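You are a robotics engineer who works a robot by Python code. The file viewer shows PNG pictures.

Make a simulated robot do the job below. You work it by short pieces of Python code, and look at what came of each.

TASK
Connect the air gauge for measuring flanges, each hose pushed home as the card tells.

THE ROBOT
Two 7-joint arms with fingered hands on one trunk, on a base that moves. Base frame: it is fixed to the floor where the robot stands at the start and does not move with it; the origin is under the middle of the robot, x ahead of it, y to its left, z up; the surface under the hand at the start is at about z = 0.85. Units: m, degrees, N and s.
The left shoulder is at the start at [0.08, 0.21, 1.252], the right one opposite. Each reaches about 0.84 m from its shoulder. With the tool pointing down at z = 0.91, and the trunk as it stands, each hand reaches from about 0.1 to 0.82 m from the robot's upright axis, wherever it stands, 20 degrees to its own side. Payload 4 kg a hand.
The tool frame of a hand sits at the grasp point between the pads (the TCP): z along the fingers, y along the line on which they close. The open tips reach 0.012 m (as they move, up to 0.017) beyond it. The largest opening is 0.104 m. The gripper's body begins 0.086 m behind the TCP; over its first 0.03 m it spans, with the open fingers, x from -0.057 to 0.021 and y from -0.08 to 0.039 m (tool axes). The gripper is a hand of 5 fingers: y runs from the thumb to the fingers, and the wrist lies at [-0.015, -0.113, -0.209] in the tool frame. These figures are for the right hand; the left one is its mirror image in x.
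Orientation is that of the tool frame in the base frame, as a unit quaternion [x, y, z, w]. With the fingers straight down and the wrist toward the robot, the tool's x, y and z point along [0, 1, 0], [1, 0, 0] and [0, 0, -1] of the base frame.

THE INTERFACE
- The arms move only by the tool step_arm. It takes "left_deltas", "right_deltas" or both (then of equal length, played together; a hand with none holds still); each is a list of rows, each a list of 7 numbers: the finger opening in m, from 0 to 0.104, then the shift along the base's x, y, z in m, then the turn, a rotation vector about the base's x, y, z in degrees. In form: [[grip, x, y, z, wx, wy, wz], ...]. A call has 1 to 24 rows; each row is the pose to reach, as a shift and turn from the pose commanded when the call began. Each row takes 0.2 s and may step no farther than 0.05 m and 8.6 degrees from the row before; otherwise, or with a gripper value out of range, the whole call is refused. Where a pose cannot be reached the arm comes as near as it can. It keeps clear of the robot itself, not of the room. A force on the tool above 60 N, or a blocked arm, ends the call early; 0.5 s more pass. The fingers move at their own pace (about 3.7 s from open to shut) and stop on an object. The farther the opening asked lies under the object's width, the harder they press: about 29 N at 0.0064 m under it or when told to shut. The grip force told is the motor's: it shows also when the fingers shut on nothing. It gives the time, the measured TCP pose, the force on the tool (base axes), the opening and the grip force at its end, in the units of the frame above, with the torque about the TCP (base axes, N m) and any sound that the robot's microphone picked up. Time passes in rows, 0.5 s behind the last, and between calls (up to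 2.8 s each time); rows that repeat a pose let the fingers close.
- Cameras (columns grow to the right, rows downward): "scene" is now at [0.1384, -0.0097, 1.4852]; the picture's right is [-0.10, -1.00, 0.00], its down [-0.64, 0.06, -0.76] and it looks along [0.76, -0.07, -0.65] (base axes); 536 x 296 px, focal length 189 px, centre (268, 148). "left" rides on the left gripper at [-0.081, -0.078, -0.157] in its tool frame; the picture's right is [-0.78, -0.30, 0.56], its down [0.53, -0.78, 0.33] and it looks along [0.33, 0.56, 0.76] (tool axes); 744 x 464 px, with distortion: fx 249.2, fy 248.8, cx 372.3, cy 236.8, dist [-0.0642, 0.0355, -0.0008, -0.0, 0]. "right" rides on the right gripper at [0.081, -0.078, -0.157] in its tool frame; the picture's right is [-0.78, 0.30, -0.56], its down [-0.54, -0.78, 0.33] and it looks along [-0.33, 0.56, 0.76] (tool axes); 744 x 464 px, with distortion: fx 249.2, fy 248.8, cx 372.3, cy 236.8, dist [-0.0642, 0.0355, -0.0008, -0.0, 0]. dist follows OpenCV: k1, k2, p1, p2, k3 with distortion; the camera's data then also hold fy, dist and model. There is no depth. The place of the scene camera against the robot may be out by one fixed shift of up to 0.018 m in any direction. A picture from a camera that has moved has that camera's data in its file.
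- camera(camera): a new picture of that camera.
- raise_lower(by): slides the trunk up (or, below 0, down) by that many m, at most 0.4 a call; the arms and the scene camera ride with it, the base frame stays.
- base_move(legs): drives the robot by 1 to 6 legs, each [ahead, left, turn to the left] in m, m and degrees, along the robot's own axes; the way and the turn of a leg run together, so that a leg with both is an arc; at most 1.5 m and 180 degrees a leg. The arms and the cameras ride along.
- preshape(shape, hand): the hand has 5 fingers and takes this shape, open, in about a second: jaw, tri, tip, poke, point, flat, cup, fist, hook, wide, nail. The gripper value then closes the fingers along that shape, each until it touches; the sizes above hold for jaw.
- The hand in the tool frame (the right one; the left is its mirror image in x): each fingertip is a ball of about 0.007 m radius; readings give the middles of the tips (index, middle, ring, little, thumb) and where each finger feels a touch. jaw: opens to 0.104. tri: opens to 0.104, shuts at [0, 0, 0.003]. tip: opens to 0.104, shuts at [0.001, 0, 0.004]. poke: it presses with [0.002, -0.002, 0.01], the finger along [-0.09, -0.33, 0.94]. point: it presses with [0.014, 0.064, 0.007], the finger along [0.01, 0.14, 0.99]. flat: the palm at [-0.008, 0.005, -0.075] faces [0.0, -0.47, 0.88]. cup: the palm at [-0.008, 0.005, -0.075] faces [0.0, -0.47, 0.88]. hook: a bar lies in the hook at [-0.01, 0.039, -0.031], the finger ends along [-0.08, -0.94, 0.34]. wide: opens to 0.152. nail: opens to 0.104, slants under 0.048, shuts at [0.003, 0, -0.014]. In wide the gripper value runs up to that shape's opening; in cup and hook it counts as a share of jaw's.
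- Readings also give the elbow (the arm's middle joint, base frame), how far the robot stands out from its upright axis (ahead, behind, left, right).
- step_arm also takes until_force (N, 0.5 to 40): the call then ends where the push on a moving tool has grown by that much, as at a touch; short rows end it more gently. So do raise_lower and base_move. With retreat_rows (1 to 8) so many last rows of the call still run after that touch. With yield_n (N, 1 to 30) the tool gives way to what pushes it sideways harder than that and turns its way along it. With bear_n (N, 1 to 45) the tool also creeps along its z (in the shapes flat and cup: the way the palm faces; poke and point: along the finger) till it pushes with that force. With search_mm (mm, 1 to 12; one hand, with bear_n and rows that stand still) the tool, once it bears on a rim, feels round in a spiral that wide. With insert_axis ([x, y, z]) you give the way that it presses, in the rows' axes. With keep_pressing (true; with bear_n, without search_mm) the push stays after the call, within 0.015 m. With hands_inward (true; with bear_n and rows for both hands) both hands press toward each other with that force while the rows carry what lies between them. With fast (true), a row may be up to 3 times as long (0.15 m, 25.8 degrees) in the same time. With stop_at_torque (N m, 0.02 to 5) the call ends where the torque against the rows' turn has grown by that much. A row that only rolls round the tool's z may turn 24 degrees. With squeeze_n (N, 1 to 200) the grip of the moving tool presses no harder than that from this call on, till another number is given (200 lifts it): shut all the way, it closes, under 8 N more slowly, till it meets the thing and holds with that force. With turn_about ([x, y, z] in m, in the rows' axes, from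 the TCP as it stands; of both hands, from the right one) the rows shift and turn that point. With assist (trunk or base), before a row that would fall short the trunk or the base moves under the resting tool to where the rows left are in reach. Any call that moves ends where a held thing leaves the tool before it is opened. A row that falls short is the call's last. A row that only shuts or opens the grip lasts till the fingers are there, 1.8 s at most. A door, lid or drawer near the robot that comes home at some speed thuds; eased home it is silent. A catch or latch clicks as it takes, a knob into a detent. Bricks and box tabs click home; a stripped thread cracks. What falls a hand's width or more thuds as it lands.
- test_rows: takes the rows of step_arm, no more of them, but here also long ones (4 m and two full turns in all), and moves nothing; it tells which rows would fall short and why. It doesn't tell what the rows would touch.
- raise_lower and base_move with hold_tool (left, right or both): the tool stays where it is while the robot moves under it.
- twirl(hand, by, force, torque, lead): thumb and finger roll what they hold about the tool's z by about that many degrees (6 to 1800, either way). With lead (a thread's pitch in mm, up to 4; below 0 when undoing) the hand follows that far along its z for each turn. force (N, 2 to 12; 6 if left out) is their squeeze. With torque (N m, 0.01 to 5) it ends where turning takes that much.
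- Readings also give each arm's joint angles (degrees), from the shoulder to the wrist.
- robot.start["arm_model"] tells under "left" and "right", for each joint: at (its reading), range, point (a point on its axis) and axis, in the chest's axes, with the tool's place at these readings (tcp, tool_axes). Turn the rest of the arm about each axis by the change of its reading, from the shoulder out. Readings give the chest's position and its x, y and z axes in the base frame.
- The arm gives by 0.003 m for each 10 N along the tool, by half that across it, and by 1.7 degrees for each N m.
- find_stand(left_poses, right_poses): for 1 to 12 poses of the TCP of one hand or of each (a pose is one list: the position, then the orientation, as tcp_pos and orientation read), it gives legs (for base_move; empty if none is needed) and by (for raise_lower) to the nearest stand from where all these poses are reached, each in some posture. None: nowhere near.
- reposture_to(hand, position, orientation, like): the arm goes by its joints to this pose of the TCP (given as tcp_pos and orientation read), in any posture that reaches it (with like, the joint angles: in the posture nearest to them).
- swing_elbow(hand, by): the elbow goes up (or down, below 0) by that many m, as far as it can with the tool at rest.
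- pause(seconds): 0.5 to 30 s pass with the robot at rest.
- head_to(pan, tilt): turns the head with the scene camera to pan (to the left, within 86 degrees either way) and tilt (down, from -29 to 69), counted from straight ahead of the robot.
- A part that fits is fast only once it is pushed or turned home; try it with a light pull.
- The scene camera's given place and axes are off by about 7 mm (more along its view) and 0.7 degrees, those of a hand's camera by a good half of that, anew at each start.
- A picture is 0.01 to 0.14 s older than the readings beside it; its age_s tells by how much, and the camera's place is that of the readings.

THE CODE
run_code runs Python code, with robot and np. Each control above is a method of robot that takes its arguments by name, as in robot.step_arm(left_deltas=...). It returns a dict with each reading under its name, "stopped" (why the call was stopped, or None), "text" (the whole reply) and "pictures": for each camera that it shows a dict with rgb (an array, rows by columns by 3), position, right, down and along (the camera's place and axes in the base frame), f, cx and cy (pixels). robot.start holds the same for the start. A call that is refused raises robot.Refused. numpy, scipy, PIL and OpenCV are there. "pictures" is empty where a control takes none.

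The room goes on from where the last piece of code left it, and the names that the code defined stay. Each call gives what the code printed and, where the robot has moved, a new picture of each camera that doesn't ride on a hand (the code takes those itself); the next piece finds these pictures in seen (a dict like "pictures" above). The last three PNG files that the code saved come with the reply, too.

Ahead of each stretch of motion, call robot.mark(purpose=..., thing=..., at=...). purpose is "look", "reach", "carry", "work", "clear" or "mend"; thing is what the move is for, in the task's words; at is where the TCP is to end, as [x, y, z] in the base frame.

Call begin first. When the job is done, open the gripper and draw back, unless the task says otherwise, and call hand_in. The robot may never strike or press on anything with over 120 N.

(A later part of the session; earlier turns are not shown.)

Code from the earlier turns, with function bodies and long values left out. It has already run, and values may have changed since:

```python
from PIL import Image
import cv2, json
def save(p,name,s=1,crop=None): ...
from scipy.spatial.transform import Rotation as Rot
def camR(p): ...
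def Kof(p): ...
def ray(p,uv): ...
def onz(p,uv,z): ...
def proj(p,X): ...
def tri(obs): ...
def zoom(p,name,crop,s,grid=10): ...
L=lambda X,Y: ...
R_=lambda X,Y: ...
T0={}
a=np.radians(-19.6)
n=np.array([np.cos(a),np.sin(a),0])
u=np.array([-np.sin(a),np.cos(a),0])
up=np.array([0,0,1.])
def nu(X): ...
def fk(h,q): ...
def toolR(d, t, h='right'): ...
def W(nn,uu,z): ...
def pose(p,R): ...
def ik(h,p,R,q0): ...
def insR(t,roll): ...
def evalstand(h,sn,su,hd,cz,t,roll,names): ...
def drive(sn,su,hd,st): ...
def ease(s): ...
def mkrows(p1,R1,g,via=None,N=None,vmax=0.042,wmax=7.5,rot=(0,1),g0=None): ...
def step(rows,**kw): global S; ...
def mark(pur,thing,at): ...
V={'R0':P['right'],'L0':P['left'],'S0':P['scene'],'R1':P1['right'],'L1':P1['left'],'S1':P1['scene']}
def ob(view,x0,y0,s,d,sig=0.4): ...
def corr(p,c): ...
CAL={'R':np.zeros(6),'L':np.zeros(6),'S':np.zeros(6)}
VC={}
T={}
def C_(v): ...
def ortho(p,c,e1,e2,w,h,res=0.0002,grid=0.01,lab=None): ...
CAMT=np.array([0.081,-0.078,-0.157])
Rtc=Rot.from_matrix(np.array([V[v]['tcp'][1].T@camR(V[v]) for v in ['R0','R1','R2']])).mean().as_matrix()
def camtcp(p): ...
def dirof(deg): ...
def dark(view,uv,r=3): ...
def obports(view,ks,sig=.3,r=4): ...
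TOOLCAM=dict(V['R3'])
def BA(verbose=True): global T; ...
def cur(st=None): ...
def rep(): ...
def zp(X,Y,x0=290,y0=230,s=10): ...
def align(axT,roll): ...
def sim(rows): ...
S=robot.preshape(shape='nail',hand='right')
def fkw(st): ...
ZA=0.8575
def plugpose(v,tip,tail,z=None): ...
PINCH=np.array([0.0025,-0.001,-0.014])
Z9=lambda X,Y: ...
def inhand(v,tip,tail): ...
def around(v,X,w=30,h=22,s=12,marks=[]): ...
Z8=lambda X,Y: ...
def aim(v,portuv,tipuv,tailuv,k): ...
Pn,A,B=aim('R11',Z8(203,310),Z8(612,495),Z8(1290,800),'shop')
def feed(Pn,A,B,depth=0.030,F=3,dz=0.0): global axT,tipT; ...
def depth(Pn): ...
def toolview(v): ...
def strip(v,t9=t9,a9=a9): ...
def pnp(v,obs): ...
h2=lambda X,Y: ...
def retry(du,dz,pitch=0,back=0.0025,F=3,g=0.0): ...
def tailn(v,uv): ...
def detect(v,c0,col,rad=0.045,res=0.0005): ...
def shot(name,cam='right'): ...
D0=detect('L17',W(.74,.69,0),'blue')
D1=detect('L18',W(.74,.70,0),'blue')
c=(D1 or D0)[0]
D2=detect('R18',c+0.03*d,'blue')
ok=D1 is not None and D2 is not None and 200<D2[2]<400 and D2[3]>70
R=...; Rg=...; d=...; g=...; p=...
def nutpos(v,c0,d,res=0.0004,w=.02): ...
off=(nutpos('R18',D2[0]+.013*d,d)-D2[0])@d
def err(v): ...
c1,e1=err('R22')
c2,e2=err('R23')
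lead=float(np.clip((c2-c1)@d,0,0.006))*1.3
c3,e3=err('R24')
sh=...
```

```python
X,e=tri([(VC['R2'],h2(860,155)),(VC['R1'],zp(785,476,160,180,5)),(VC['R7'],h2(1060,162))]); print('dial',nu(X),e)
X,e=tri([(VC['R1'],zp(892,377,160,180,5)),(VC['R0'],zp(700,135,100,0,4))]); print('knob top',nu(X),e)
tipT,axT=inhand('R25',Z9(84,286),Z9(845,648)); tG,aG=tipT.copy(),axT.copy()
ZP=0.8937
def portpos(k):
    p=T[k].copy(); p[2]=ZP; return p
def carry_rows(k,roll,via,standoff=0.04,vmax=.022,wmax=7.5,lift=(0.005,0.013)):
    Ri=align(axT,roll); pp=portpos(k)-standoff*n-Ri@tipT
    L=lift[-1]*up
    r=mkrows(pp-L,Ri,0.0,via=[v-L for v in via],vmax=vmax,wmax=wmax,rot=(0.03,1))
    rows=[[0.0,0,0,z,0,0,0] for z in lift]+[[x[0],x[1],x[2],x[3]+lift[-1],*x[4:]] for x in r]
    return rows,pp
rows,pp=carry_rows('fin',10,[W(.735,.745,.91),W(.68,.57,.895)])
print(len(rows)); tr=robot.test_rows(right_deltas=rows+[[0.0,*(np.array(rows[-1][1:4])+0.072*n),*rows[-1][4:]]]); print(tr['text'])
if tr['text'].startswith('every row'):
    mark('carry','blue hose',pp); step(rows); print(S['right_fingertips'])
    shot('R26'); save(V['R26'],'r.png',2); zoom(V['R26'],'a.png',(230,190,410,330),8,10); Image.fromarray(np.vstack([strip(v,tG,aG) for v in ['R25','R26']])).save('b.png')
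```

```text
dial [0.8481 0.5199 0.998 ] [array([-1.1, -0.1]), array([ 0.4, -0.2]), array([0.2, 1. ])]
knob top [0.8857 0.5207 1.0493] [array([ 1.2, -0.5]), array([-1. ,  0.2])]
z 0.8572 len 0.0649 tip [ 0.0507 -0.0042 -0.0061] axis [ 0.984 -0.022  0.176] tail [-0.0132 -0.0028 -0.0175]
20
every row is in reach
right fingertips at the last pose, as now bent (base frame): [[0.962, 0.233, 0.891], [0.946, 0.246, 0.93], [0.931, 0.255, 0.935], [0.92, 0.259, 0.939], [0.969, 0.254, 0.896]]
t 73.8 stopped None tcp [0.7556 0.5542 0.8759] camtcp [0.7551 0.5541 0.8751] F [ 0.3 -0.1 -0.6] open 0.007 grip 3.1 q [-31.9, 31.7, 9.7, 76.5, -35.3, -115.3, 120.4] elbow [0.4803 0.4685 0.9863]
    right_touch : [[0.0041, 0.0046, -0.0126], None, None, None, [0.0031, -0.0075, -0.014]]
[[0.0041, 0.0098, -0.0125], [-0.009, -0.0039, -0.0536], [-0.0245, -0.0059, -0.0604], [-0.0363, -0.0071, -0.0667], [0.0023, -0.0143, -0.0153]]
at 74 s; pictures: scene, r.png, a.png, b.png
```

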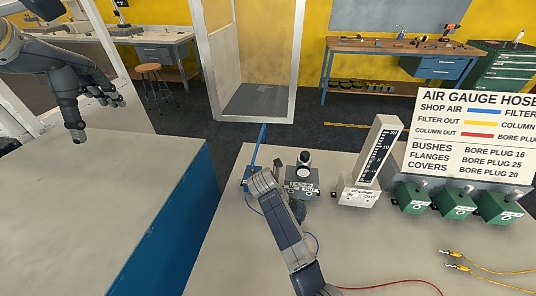

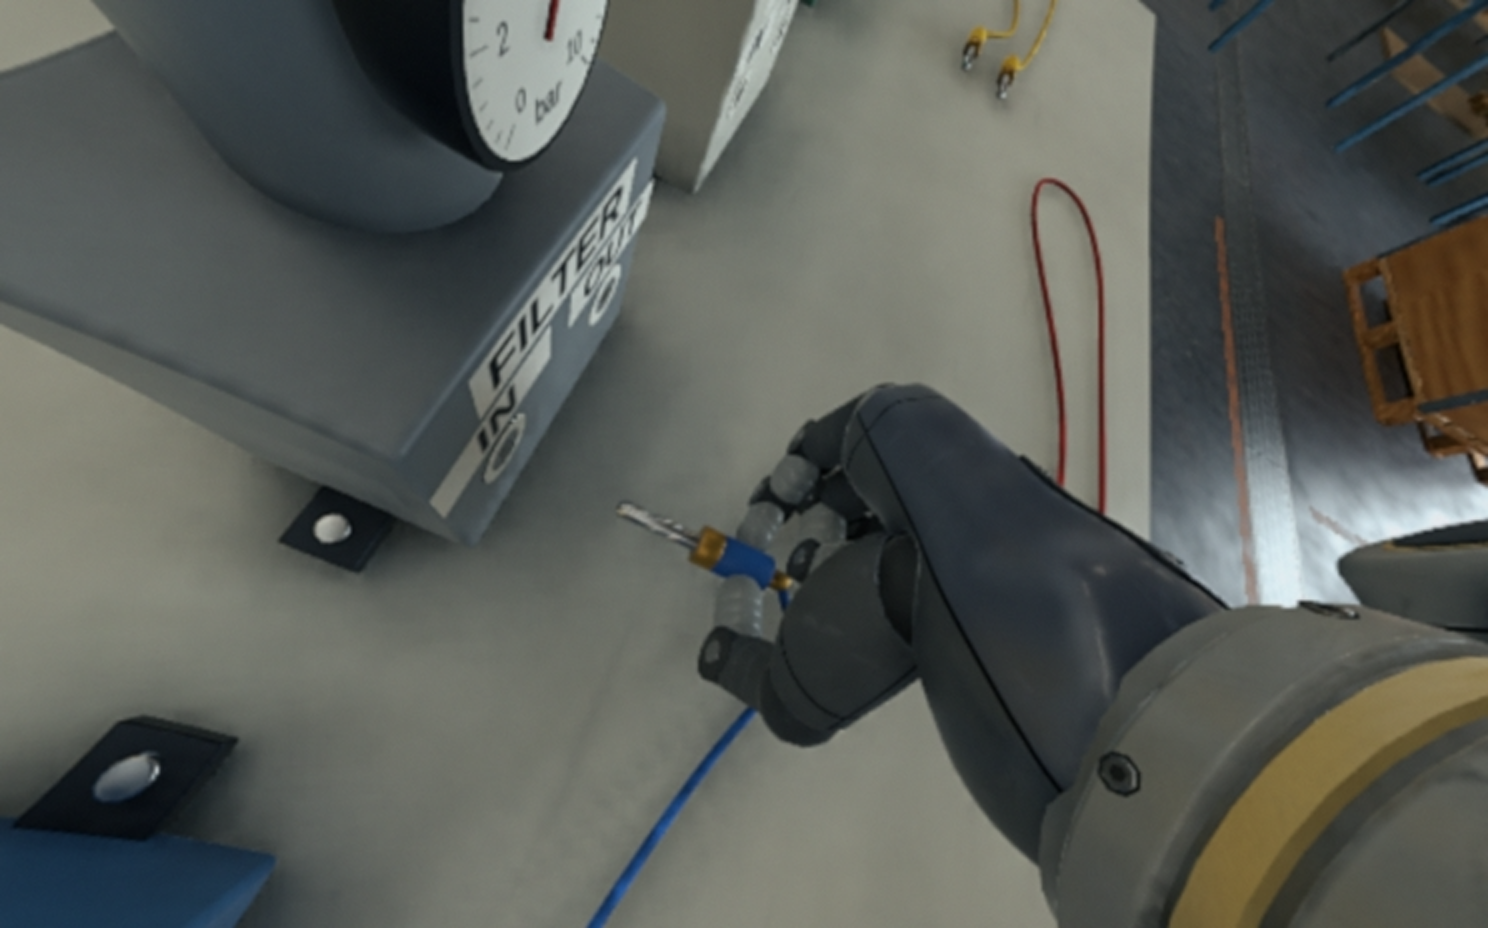

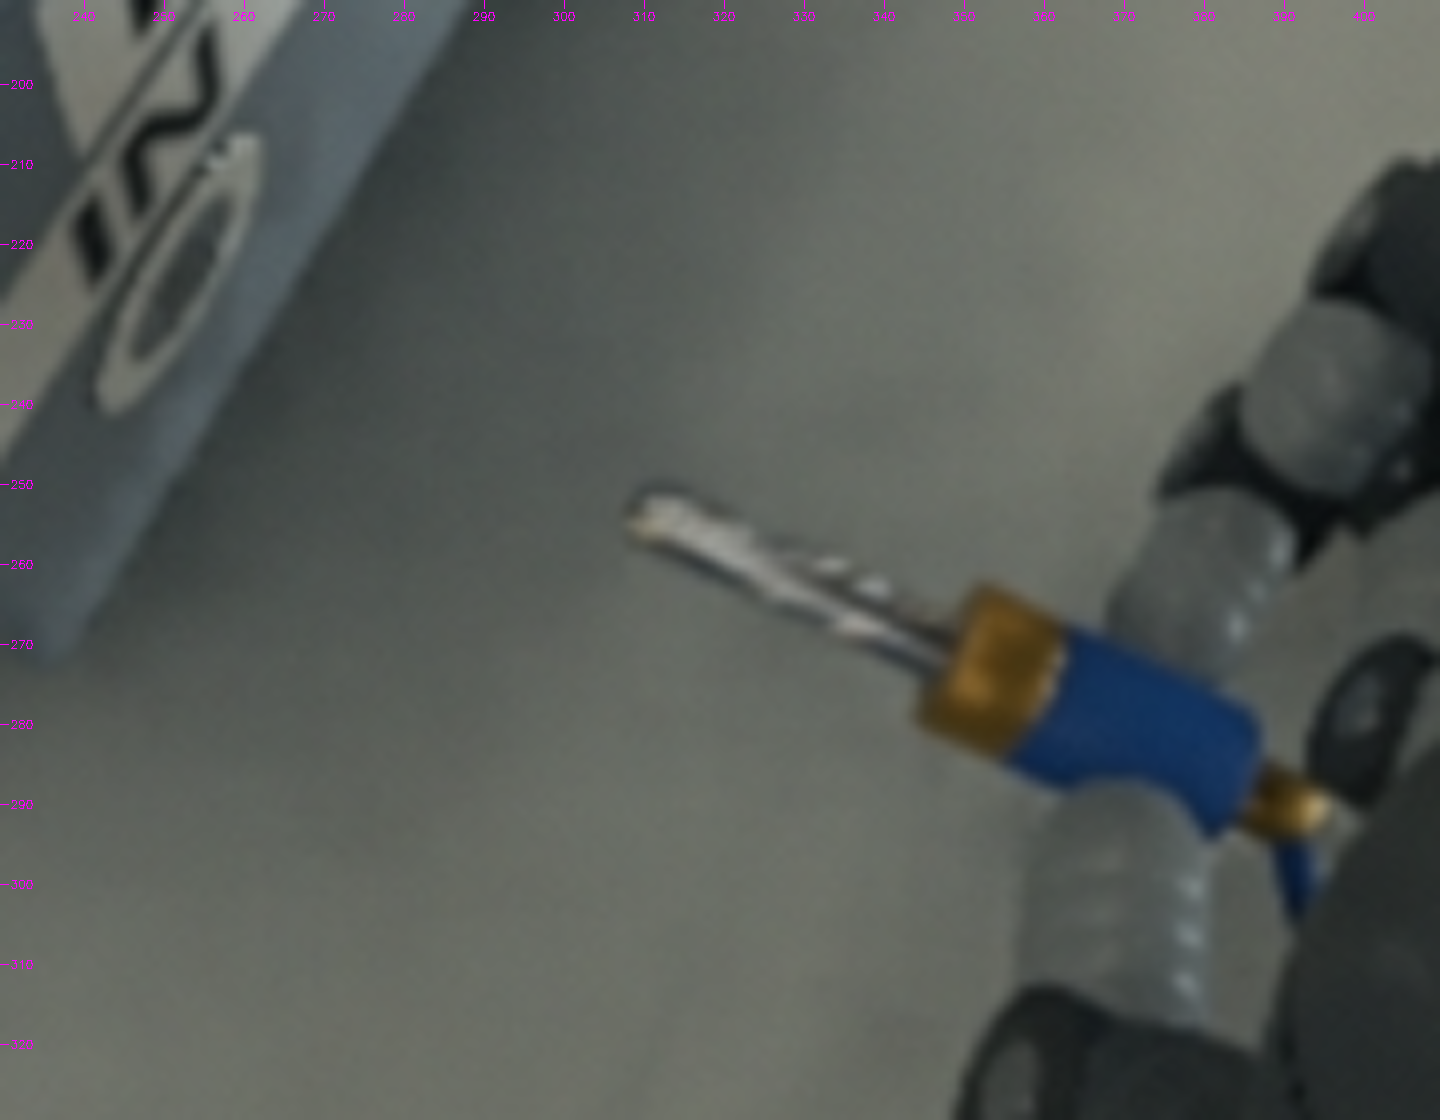

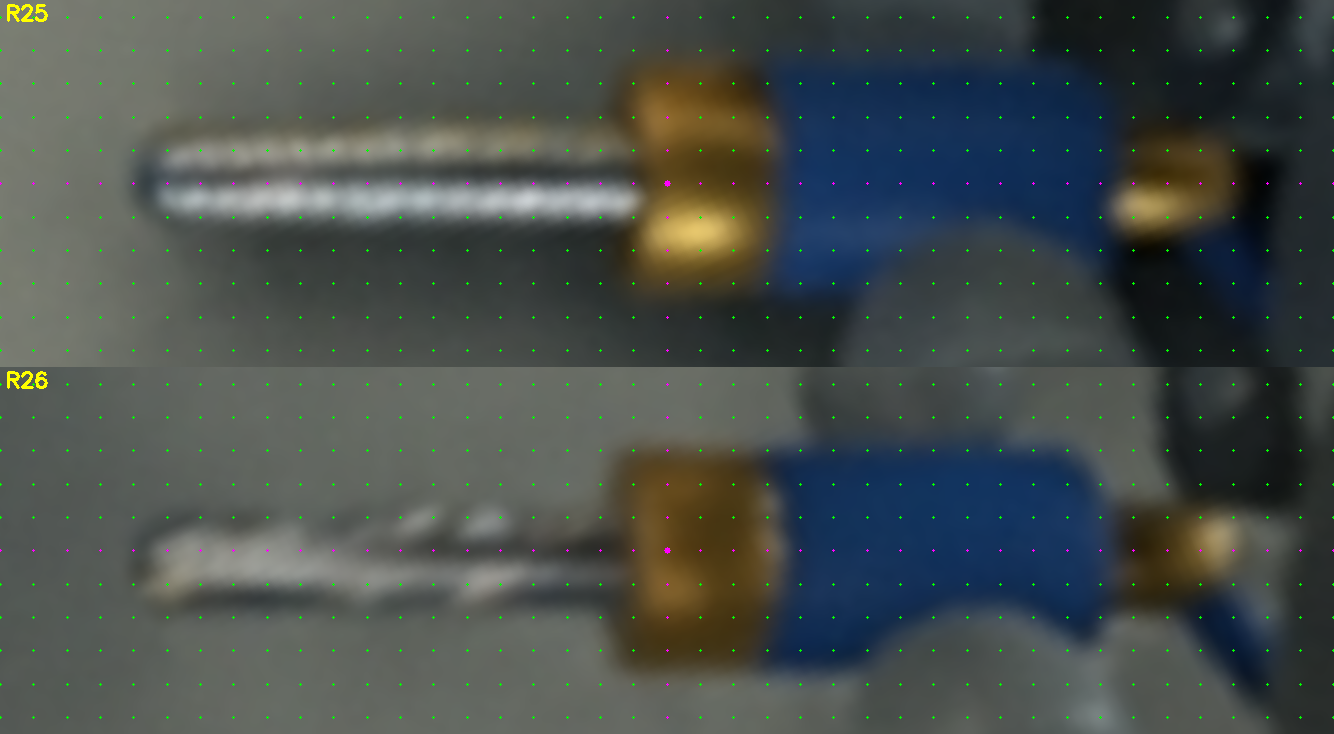

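```python
def slidez(X,uv):
    o,dd=ray(corr(TOOLCAM,CAL['R']),uv); m=np.cross(dd,aG); dz=((o-X)@m)/m[2]; return dz
print('sag tip',slidez(tG,Z8(627,512)),'tail',slidez(tG-0.0649*aG,Z8(1314,815)),'pp',nu(pp))
p,R=cur(); Ri=align(aG,10); print(Rot.from_matrix(R@Ri.T).as_rotvec(degrees=True).round(2))
tipT=tG+[0,0,0.0016]
Pn,A,B=aim('R26',Z8(180,273),Z8(627,512),Z8(1314,815),'fin')
q=pnp('R26',{'fin':Z8(180,273),'fout':h2(605,294),'boltFL':h2(333,528),'boltS':h2(126,778)})
```

```text
sag tip 0.003934221893632276 tail -0.00045874674409024493 pp [0.7536 0.5539 0.8785]
[-0.33 -0.02 -0.17]
port [0.8427 0.555  0.893 ] map [0.8425 0.5545 0.8922] tip [0.8039 0.5558 0.8889] model [0.8043 0.5548 0.8889] len 0.0656 yaw 1.4
res0 [[0.9, -0.2], [0.6, 0.7], [1.4, 0.1], [4.7, -1.4]] res [[-0.1, -0.3], [0.2, 0.2], [-0.4, 0.0], [0.2, 0.1]] cam shift [-0.0002 -0.0004 -0.001 ] tip shift [-0.0003 -0.0005 -0.001 ]
at 74 s; pictures: none, as the robot has not moved
```

```python
tipT=tG+[0,0.0004,0.0026]; axT=aG+np.array([0,0.006,0.025]); axT/=np.linalg.norm(axT)
Pn=onz(C_('R26'),Z8(180,273),ZP); print(nu(Pn))
def approach(Pn,so=0.007):
    p,R=cur(); R1=Rot.from_rotvec(np.cross(R@axT,n)).as_matrix()@R
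    p1=Pn-so*n-R1@tipT
    step(mkrows(p1,R1,0.0,N=4)); depth(Pn)
def feedin(Pn,F=3.5,to=0.016):
    p,R=cur(); p2=np.array(S['right_tcp_pos']); p=p.copy(); p[2]=0.65*p[2]+0.35*(p2[2]-0.0004)
    D=Pn-(p+R@tipT); al=D@n; lat=D-al*n
    if np.linalg.norm(lat)<0.0007: lat*=0
    rows=[[0.0,*map(float,(al+s)*n+lat),0,0,0] for s in np.arange(-0.004,to+1e-6,0.004)]
    step(rows,until_force=F); return depth(Pn)
mark('work','blue hose into FILTER IN',Pn+0.028*n-cur()[1]@tipT)
approach(Pn); dp=feedin(Pn)
shot('R27'); zoom(V['R27'],'a.png',(270,200,430,330),8,10); Image.fromarray(np.vstack([strip(v,tG,aG) for v in ['R26','R27']])).save('b.png')
```

```text
[0.8425 0.5552 0.8937]
t 75.0 stopped None tcp [0.7866 0.5561 0.8816] camtcp [0.7854 0.5538 0.8809] F [-0.1 -0.6 -0.1] open 0.007 grip 3.1 q [-29.3, 35.7, 9.7, 71.4, -36.2, -112.5, 119.3] elbow [0.4948 0.4741 0.9983]
    right_touch : [[0.003, 0.0053, -0.013], None, None, None, [0.0028, -0.0083, -0.0143]]
tip rel. port (mm) [-8.  -0.7  0.9] tips [0.0041, 0.0098, -0.0125] [0.0023, -0.0143, -0.0153]
t 76.9 stopped stopped in row 6 (right hand): the force on the tool changed by as much as was asked; the commanded pose now lies on the row's line, as far along as the tool got tcp [0.807  0.5554 0.8808] camtcp [0.8057 0.5552 0.8811] F [ 0.1  0.  -0.8] open 0.0075 grip 3.1 q [-27.5, 38.9, 9.9, 66.2, -36.4, -109.9, 119.0] elbow [0.5066 0.4819 1.0067]
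    right_touch : [[0.0037, 0.0059, -0.0128], None, None, None, [0.0031, -0.0079, -0.0154]]
    stopped in row 6 (right hand) : the force on the tool changed by as much as was asked; the commanded pose now lies on the row's line, as far along as the tool got
tip rel. port (mm) [12.3  0.6  1.1] tips [0.0041, 0.0098, -0.0125] [0.0037, -0.0138, -0.0157]
at 77 s; pictures: scene, a.png, b.png
```

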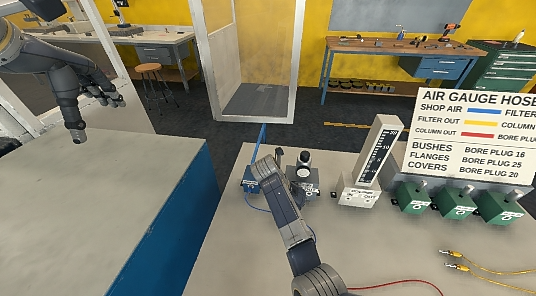

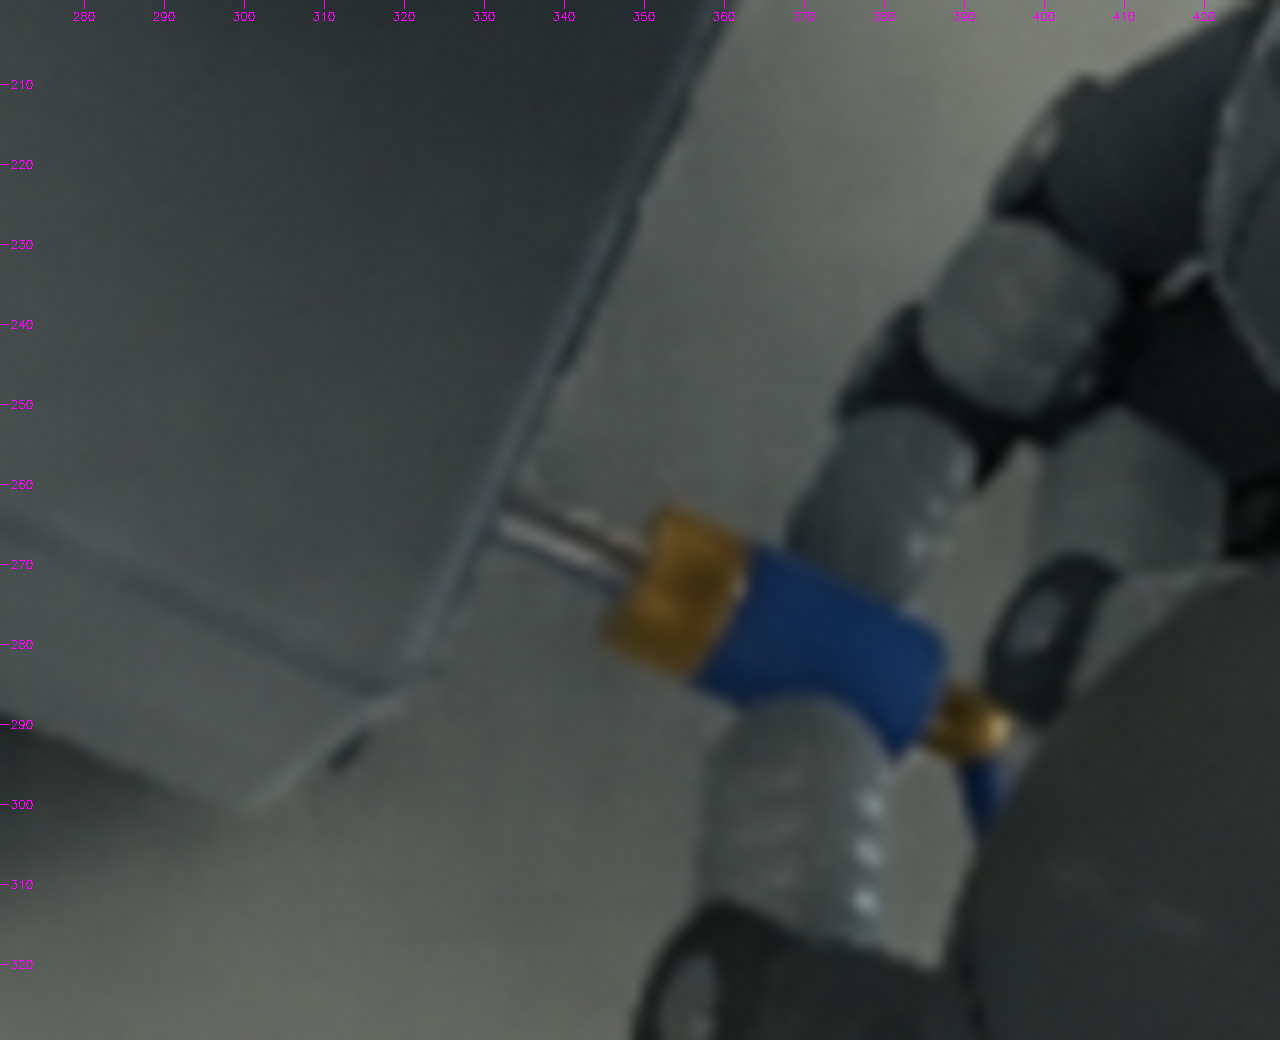

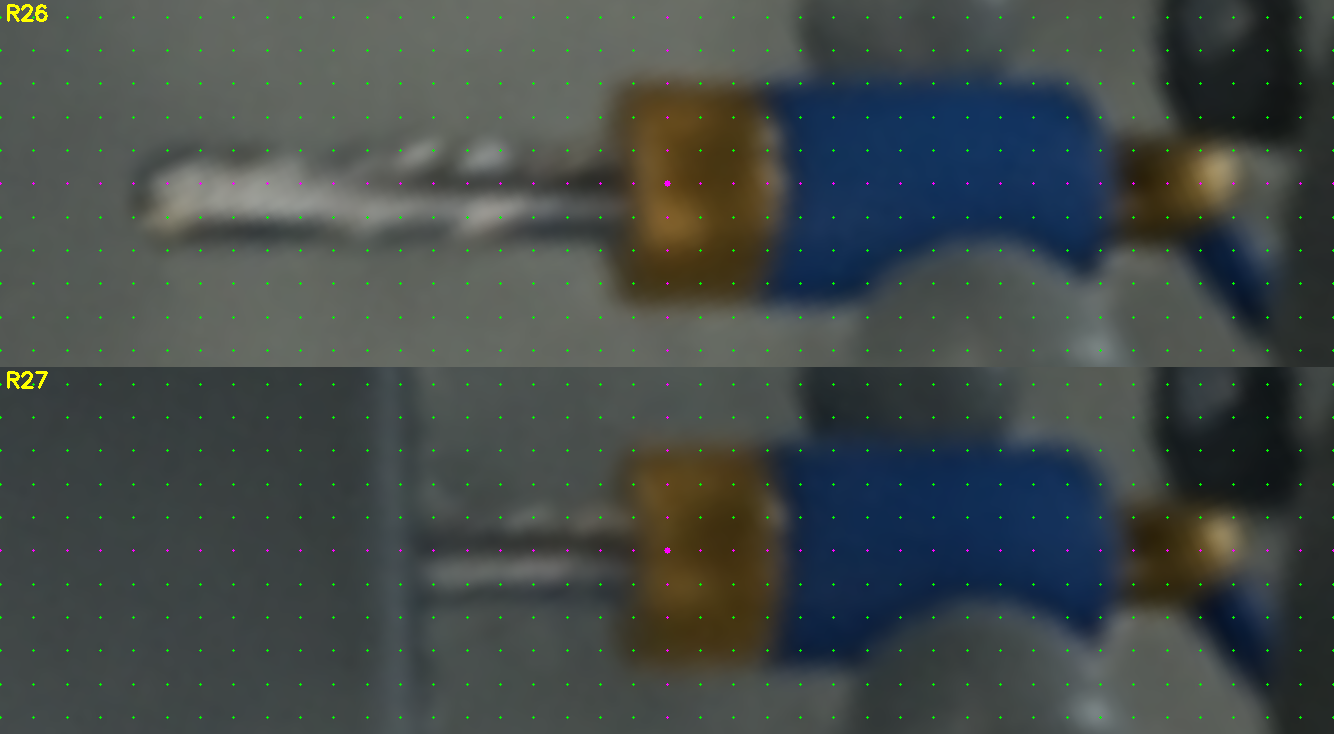

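```python
def pushhome(Pn,F=24):
    dp=depth(Pn); L=0.0285-dp+0.0095
    rows=[[0.0,0,0,0,0,0,0]]+[[0.0,*map(float,s*n),0,0,0] for s in np.linspace(0,L,9)[1:]]
    step(rows,until_force=F,squeeze_n=200); return depth(Pn)
def tug(Pn,k=0.0006):
    f=float(np.array(S['right_force'])@n); L=(5.5-f)*k
    step([[0.0,*map(float,-s*L*n),0,0,0] for s in (.35,.75,1)]); return depth(Pn)
dp=pushhome(Pn); shot('R28')
if 'heard' in S and dp>0.027:
    tug(Pn)
shot('R29'); shot('L29','left'); save(V['R29'],'r.png',2); Image.fromarray(np.vstack([strip(v,tG,aG) for v in ['R27','R28','R29']])).save('b.png'); zoom(V['L29'],'a.png',(500,130,744,400),4,20)
```

```text
tip rel. port (mm) [12.3  0.6  1.1] tips [0.0041, 0.0098, -0.0125] [0.0037, -0.0138, -0.0157]
t 79.0 stopped None tcp [0.8268 0.5557 0.8819] camtcp [0.8259 0.5562 0.8797] F [-12.3   0.2  -1.5] open 0.0059 grip 28.9 q [-25.4, 42.5, 10.0, 60.3, -36.5, -107.4, 118.8] elbow [0.5243 0.4871 1.0169]
    right_touch : [[0.0023, 0.0058, -0.014], None, None, None, [0.0016, -0.0069, -0.0152]]
    heard : snap
tip rel. port (mm) [32.6  1.5 -0.5] tips [0.003, 0.0096, -0.0129] [0.0016, -0.012, -0.0159]
t 80.1 stopped None tcp [0.824  0.5563 0.8809] camtcp [0.8241 0.5555 0.8816] F [ 4.   1.1 -1.9] open 0.0058 grip 24.6 q [-26.1, 41.4, 10.0, 62.4, -36.5, -108.0, 118.7] elbow [0.521  0.4875 1.016 ]
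    right_touch : [[0.0044, 0.0055, -0.0137], None, None, None, [0.0039, -0.0078, -0.0152]]
tip rel. port (mm) [30.7  0.8  1.6] tips [0.0041, 0.009, -0.0135] [0.0036, -0.0135, -0.0162]
at 80 s; pictures: scene, r.png, b.png, a.png
```

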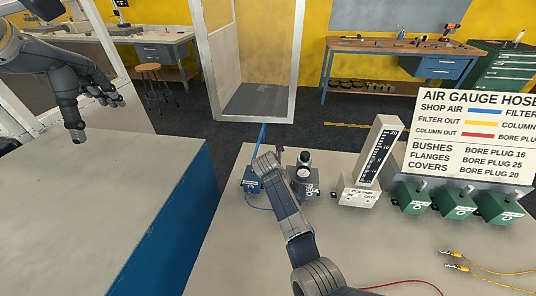

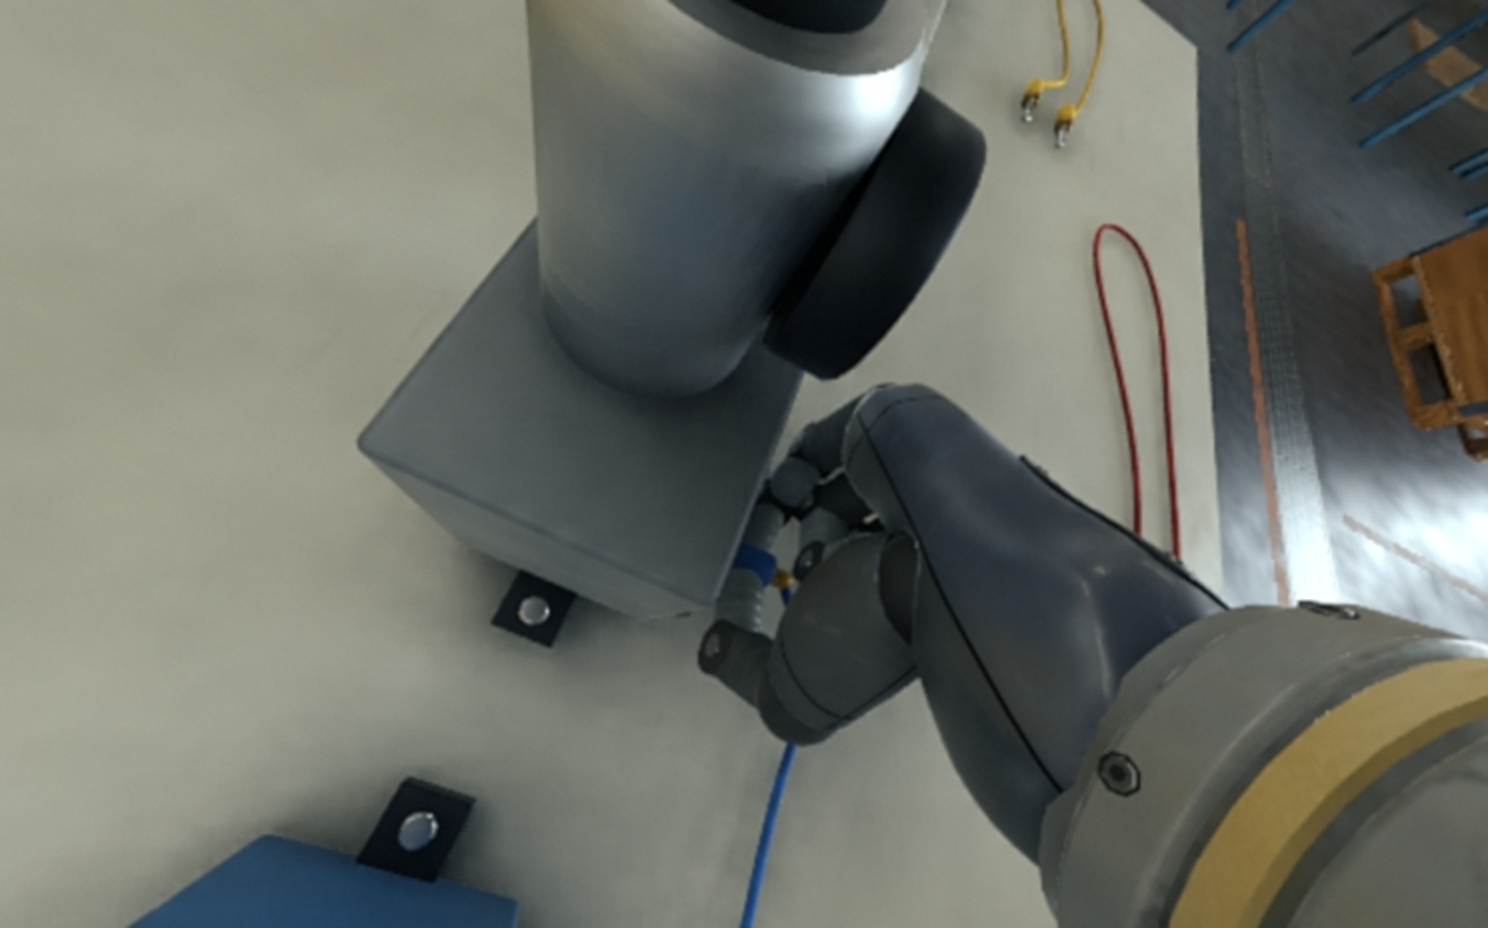

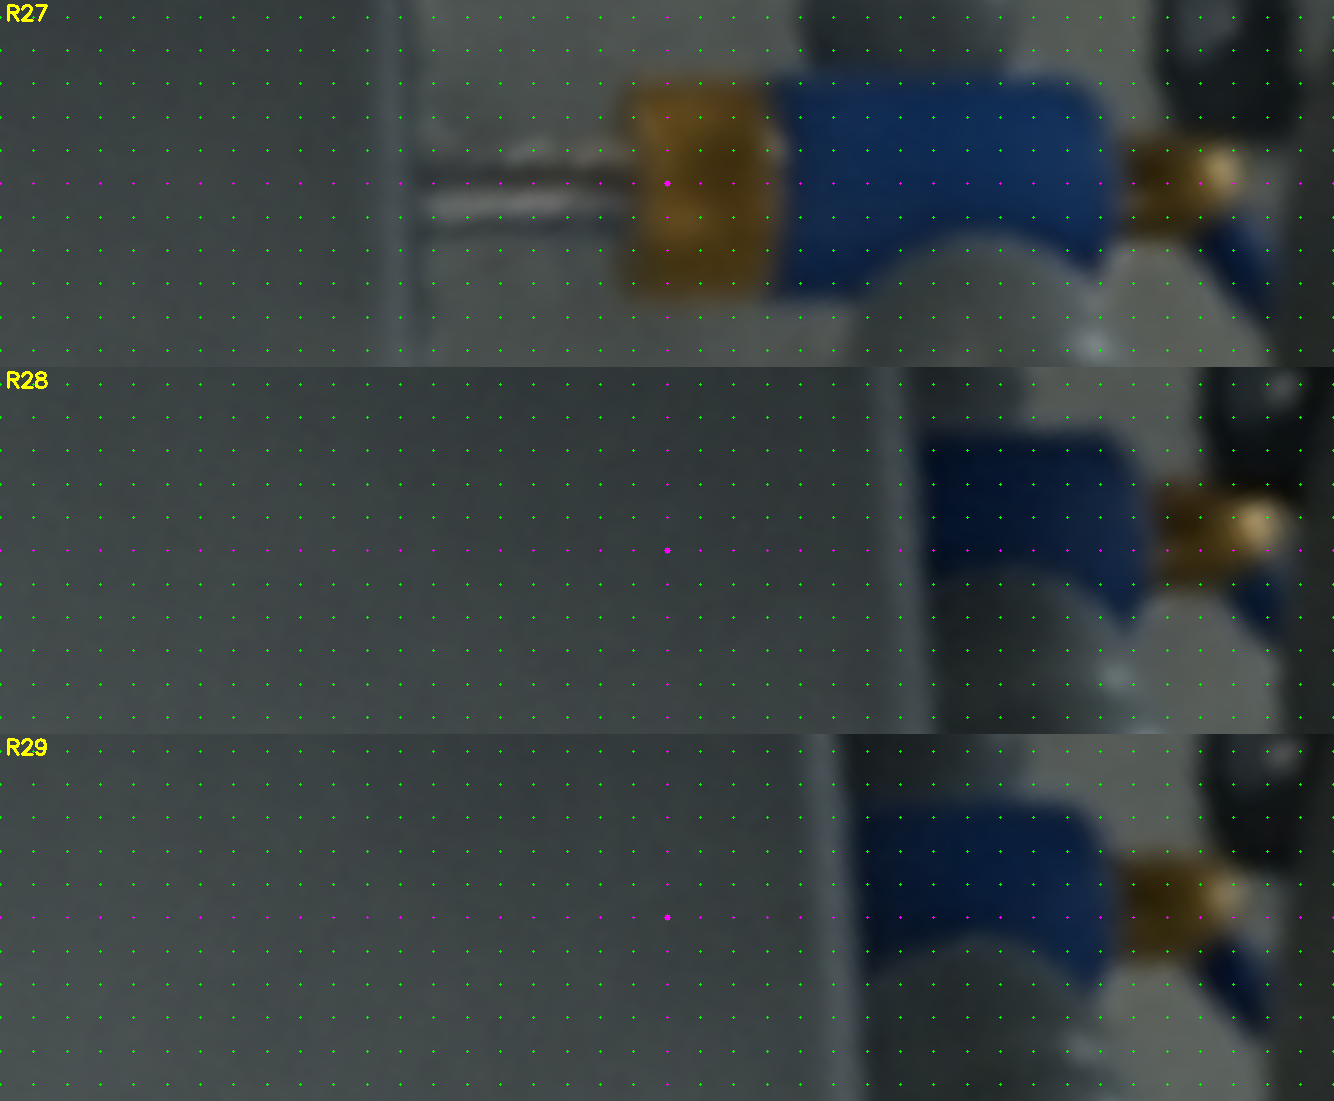

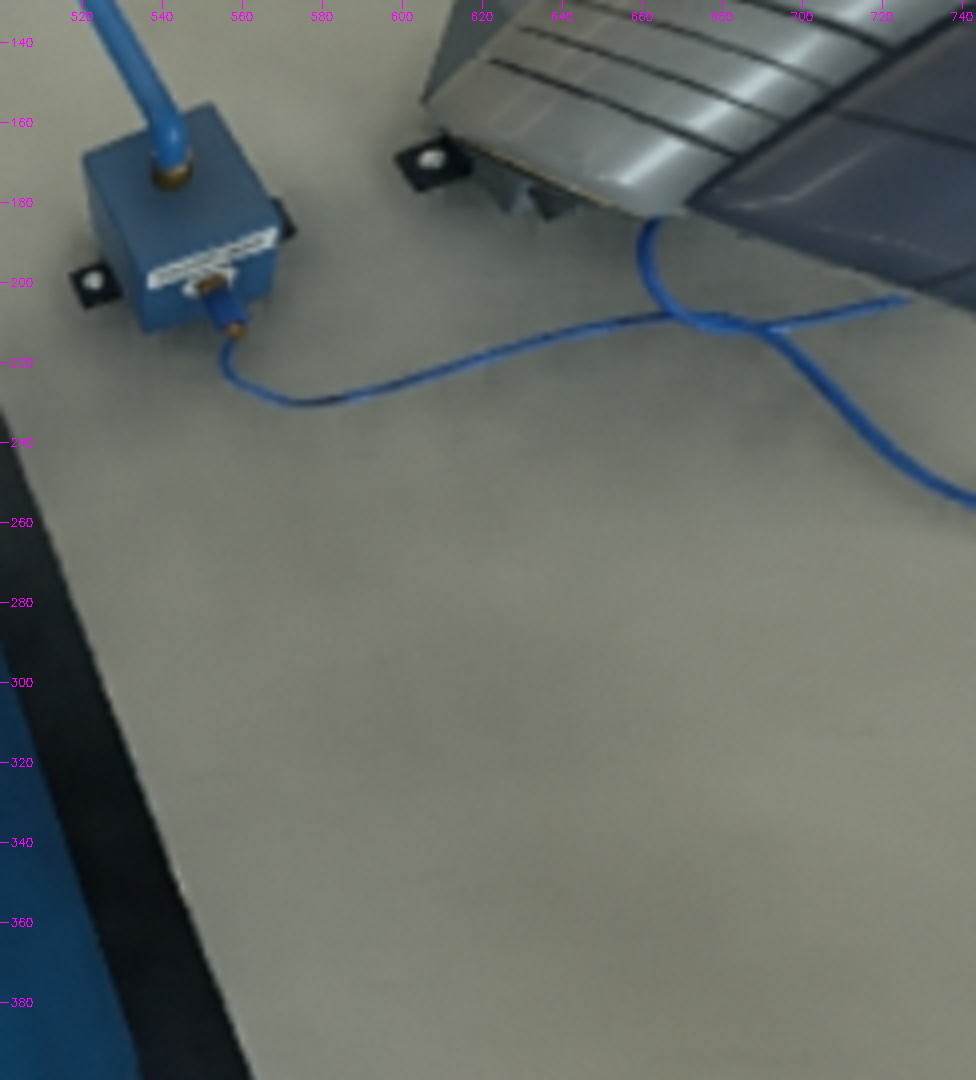

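```python
def evalB(sn,su,hd,cz=1.25):
    Rb=Rot.from_euler('z',np.degrees(a)+hd,degrees=True).as_matrix(); c=W(sn,su,cz); print(sn,su,hd,cz)
    for k,x in [('y2',80),('fout',40),('cin',10),('r2',97),('pC',25),('cout',45)]:
        if k[0] in 'bry': R=toolR(dirof(x),8); p=T0[k].copy(); p[2]=ZA
        else: R=insR(10,x); p=T0[k]-0.014*n
        p=p-R@PINCH
        q,e1,e2=ik('right',Rb.T@(p-c),Rb.T@R,np.array([10,50,-50,80,0,-80,80.]))
        J=fk('right',q)[2]
        print(' ',k,q.round(0),round(e1,1),round(e2,1),'elbow',nu(Rb@J[3]+c))
evalB(.27,.36,14); evalB(.27,.38,5); evalB(.27,.32,14)
Image.fromarray(np.hstack([ortho(VC[v],W(.685,.04,ZA),-u,n,.065,.055,lab=v) for v in ['R0','L0']])).save('a.png')
for k,uv in [('y1t',h2(1027,121)),('y2t',h2(1060,146))]: print(nu(onz(C_('R29'),uv,ZA)))
```

```text
0.27 0.36 14 1.25
  y2 [  8. -13.  44. 113.  32. -72. -24.] 0.0 0.0 elbow [0.3114 0.1797 0.9615]
  fout [-53.  60.  72.  63. -54. -83. 106.] 0.0 0.0 elbow [0.4779 0.4186 1.0955]
  cin [-51.  54.  67.  67. -76. -89. 101.] 0.1 0.0 elbow [0.4794 0.3986 1.0684]
  r2 [  36.   14. -111.  109.  -23.  -92.   84.] 0.0 0.0 elbow [0.4628 0.1282 0.9608]
  pC [ 31.  56.  54.  55. -42. -80.  37.] 0.0 0.0 elbow [0.6325 0.1171 1.0745]
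  cout [ 45.  39. -59.  86.  36. -95. 128.] 0.0 0.0 elbow [0.5404 0.0659 1.0102]
0.27 0.38 5 1.25
  y2 [-10.  -7.  52. 109.  28. -74. -23.] 0.0 0.0 elbow [0.3142 0.1795 0.9538]
  fout [-57.  66.  77.  55. -61. -78. 104.] 0.1 0.0 elbow [0.4769 0.425  1.1224]
  cin [-54.  58.  67.  59. -79. -86. 102.] 0.0 0.0 elbow [0.478  0.4009 1.0845]
  r2 [ 25. -22. -74. 108. -42. -69.  47.] 0.0 0.0 elbow [0.2478 0.1987 0.974 ]
  pC [ 25.  60.  51.  45. -44. -77.  42.] 0.1 0.0 elbow [0.609  0.1047 1.0904]
  cout [ 37.  48. -67.  79.  46. -89. 131.] 0.0 0.0 elbow [0.542  0.0467 1.0452]
0.27 0.32 14 1.25
  y2 [ 12. -18.  31. 117.  27. -68. -15.] 0.0 0.0 elbow [0.2863 0.1413 0.97  ]
  fout [-46.  54.  47.  55. -37. -88. 119.] 0.1 0.0 elbow [0.4992 0.3456 1.0631]
  cin [-52.  58.  68.  59. -80. -88. 107.] 0.1 0.0 elbow [0.4815 0.3712 1.0862]
  r2 [-43.   4. -24. 101. -32. -88.  74.] 0.0 0.0 elbow [0.4051 0.1336 0.9496]
  pC [ 24.  52.  54.  63. -40. -83.  39.] 0.1 0.0 elbow [0.6248 0.1095 1.0575]
  cout [ 35.  37. -52.  85.  31. -96. 131.] 0.0 0.0 elbow [0.5488 0.0581 1.0031]
[0.7174 0.0932 0.8575]
[0.6802 0.0939 0.8575]
at 80 s; pictures: a.png
```

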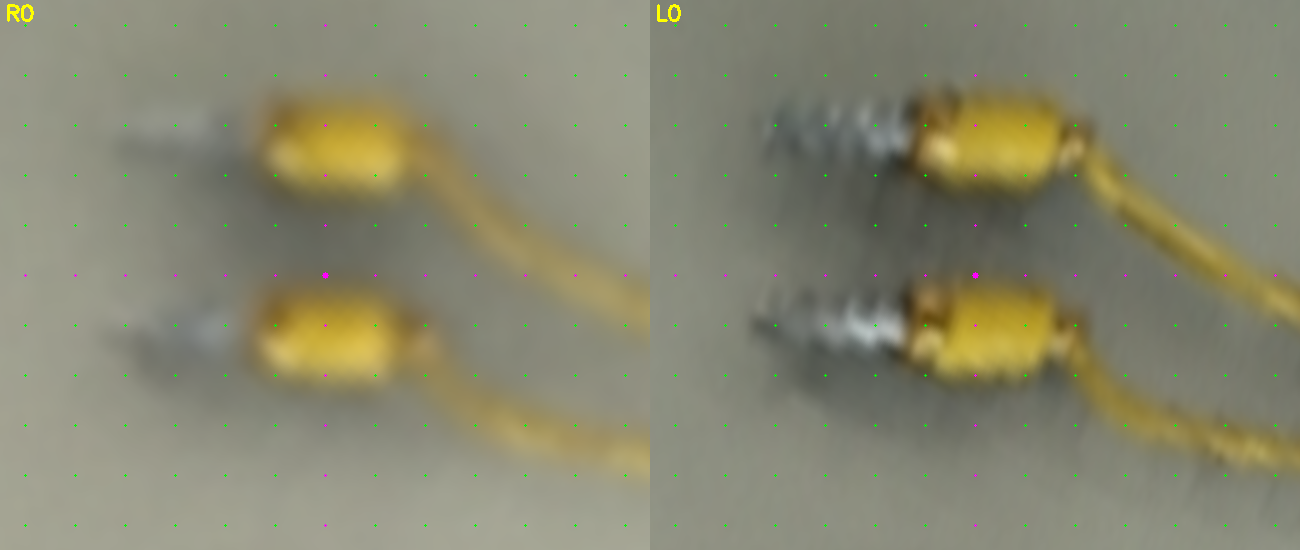

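```python
BOX={'shop':((.842,.925),(.68,.742),(.85,.93)),'pipe':((.873,1.2),(.70,.72),(.93,.99)),'filter':((.842,.925),(.46,.582),(.85,.954)),'reg':((.846,.914),(.492,.549),(.95,1.05)),'colb':((.842,.925),(.25,.372),(.85,.954)),'pillar':((.853,.91),(.283,.338),(.95,1.22)),
'A':((.842,.925),(.08,.145),(.85,.93)),'B':((.842,.925),(-.06,.005),(.85,.93)),'C':((.842,.925),(-.20,-.133),(.85,.93)),'Cp':((.868,.898),(-.181,-.151),(.93,.995)),'card':((.94,1.15),(-.28,.2),(.85,1.25))}
HP=[(CAMT-0.015*Rtc[:,2],.027,'cam'),(np.array([-.015,-.113,-.209]),.06,'wrist'),(np.array([.04,-.08,-.165]),.012,'brk'),(np.array([.012,.04,-.068]),.012,'mcp'),(np.array([.003,-.048,-.024]),.011,'thumb'),(np.array([-.048,.03,-.05]),.011,'little'),(np.array([-.015,-.06,-.13]),.04,'cuff')]
def clear(rows):
    p0,R0=cur(); best={}
    for i,r in enumerate(rows):
        R=Rot.from_rotvec(r[4:],degrees=True).as_matrix()@R0; p=p0+r[1:4]
        for X,rad,nm in HP:
            x=nu(p+R@X)
            for b,B_ in BOX.items():
                B_=np.array(B_); dd=np.linalg.norm(np.maximum(0,np.maximum(B_[:,0]-x,x-B_[:,1])))-rad
                if nm not in best or dd<best[nm][0]: best[nm]=(round(float(dd),3),b,i)
    print('clearance',best); return min(v[0] for v in best.values())
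def release(g=0.024):
    f=float(np.array(S['right_force'])@n)
    step([[g,*map(float,max(f,0)*0.0004*n),0,0,0]]*2)
p,R=cur(); Rg=toolR(dirof(88),7); g=W(.657,.235,.915)-Rg@PINCH
rows=mkrows(g,Rg,0.022,via=[p-0.075*R[:,2]-0.03*n,W(.66,.52,.95)],rot=(0.1,1),wmax=8.4)
c_=clear(rows); tr=robot.test_rows(right_deltas=rows); print(len(rows),tr['text'])
if c_>0 and tr['text'].startswith('every row'):
    mark('clear','blue hose',p+0.03*up); release()
    mark('reach','yellow hose',W(.673,.035,.843))
    p,R=cur(); step(mkrows(g,Rg,lambda t:0.026 if t<.4 else 0.0215,via=[p-0.075*R[:,2]-0.03*n,W(.66,.52,.95)],rot=(0.1,1),wmax=8.4))
    shot('R30'); shot('S30','scene')
    if S['stopped'] is None:
        S=drive(.27,.35,14.1,S); rep(); print(S['robot x, y, heading'])
    shot('R31'); shot('L31','left'); save(V['R31'],'r.png',2); save(V['L31'],'l.png',2); save(V['R30'],'a.png',2)
```

```text
clearance {'cam': (0.04, 'reg', 0), 'wrist': (0.069, 'reg', 0), 'brk': (0.049, 'reg', 0), 'mcp': (0.013, 'filter', 0), 'thumb': (0.017, 'filter', 0), 'little': (0.069, 'filter', 0), 'cuff': (0.039, 'reg', 0)}
16 every row is in reach
right fingertips at the last pose, as now bent (base frame): [[0.706, 0.0, 0.914], [0.689, -0.013, 0.958], [0.681, -0.028, 0.963], [0.674, -0.039, 0.967], [0.685, 0.008, 0.917]]
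t 81.0 stopped None tcp [0.8228 0.5541 0.8809] camtcp [0.8218 0.5547 0.8809] F [-0.7 -0.8 -0.4] open 0.0238 grip 0.0 q [-26.0, 41.3, 10.0, 62.3, -36.5, -108.0, 118.7] elbow [0.5209 0.4852 1.0124]
t 84.8 stopped None tcp [0.6568 0.2354 0.9036] camtcp [0.6555 0.236  0.9042] F [-0.2 -0.5 -1. ] open 0.0208 grip 0.1 q [11.9, -1.2, 48.1, 118.7, 30.1, -92.9, -33.2] elbow [0.3633 0.3769 0.9535]
leg [-0.03257923 -0.20039698] -1.7763568394002505e-15
t 87.1 stopped None tcp [0.6745 0.0232 0.9039] camtcp [0.6726 0.022  0.9029] F [ 0.1 -0.6  0.3] open 0.0208 grip 0.1 q [11.9, -1.2, 48.0, 118.7, 30.0, -92.8, -33.1] elbow [0.3799 0.1653 0.9549]
[0.3736, 0.2282, -5.6]
at 87 s; pictures: scene, r.png, l.png, a.png
```

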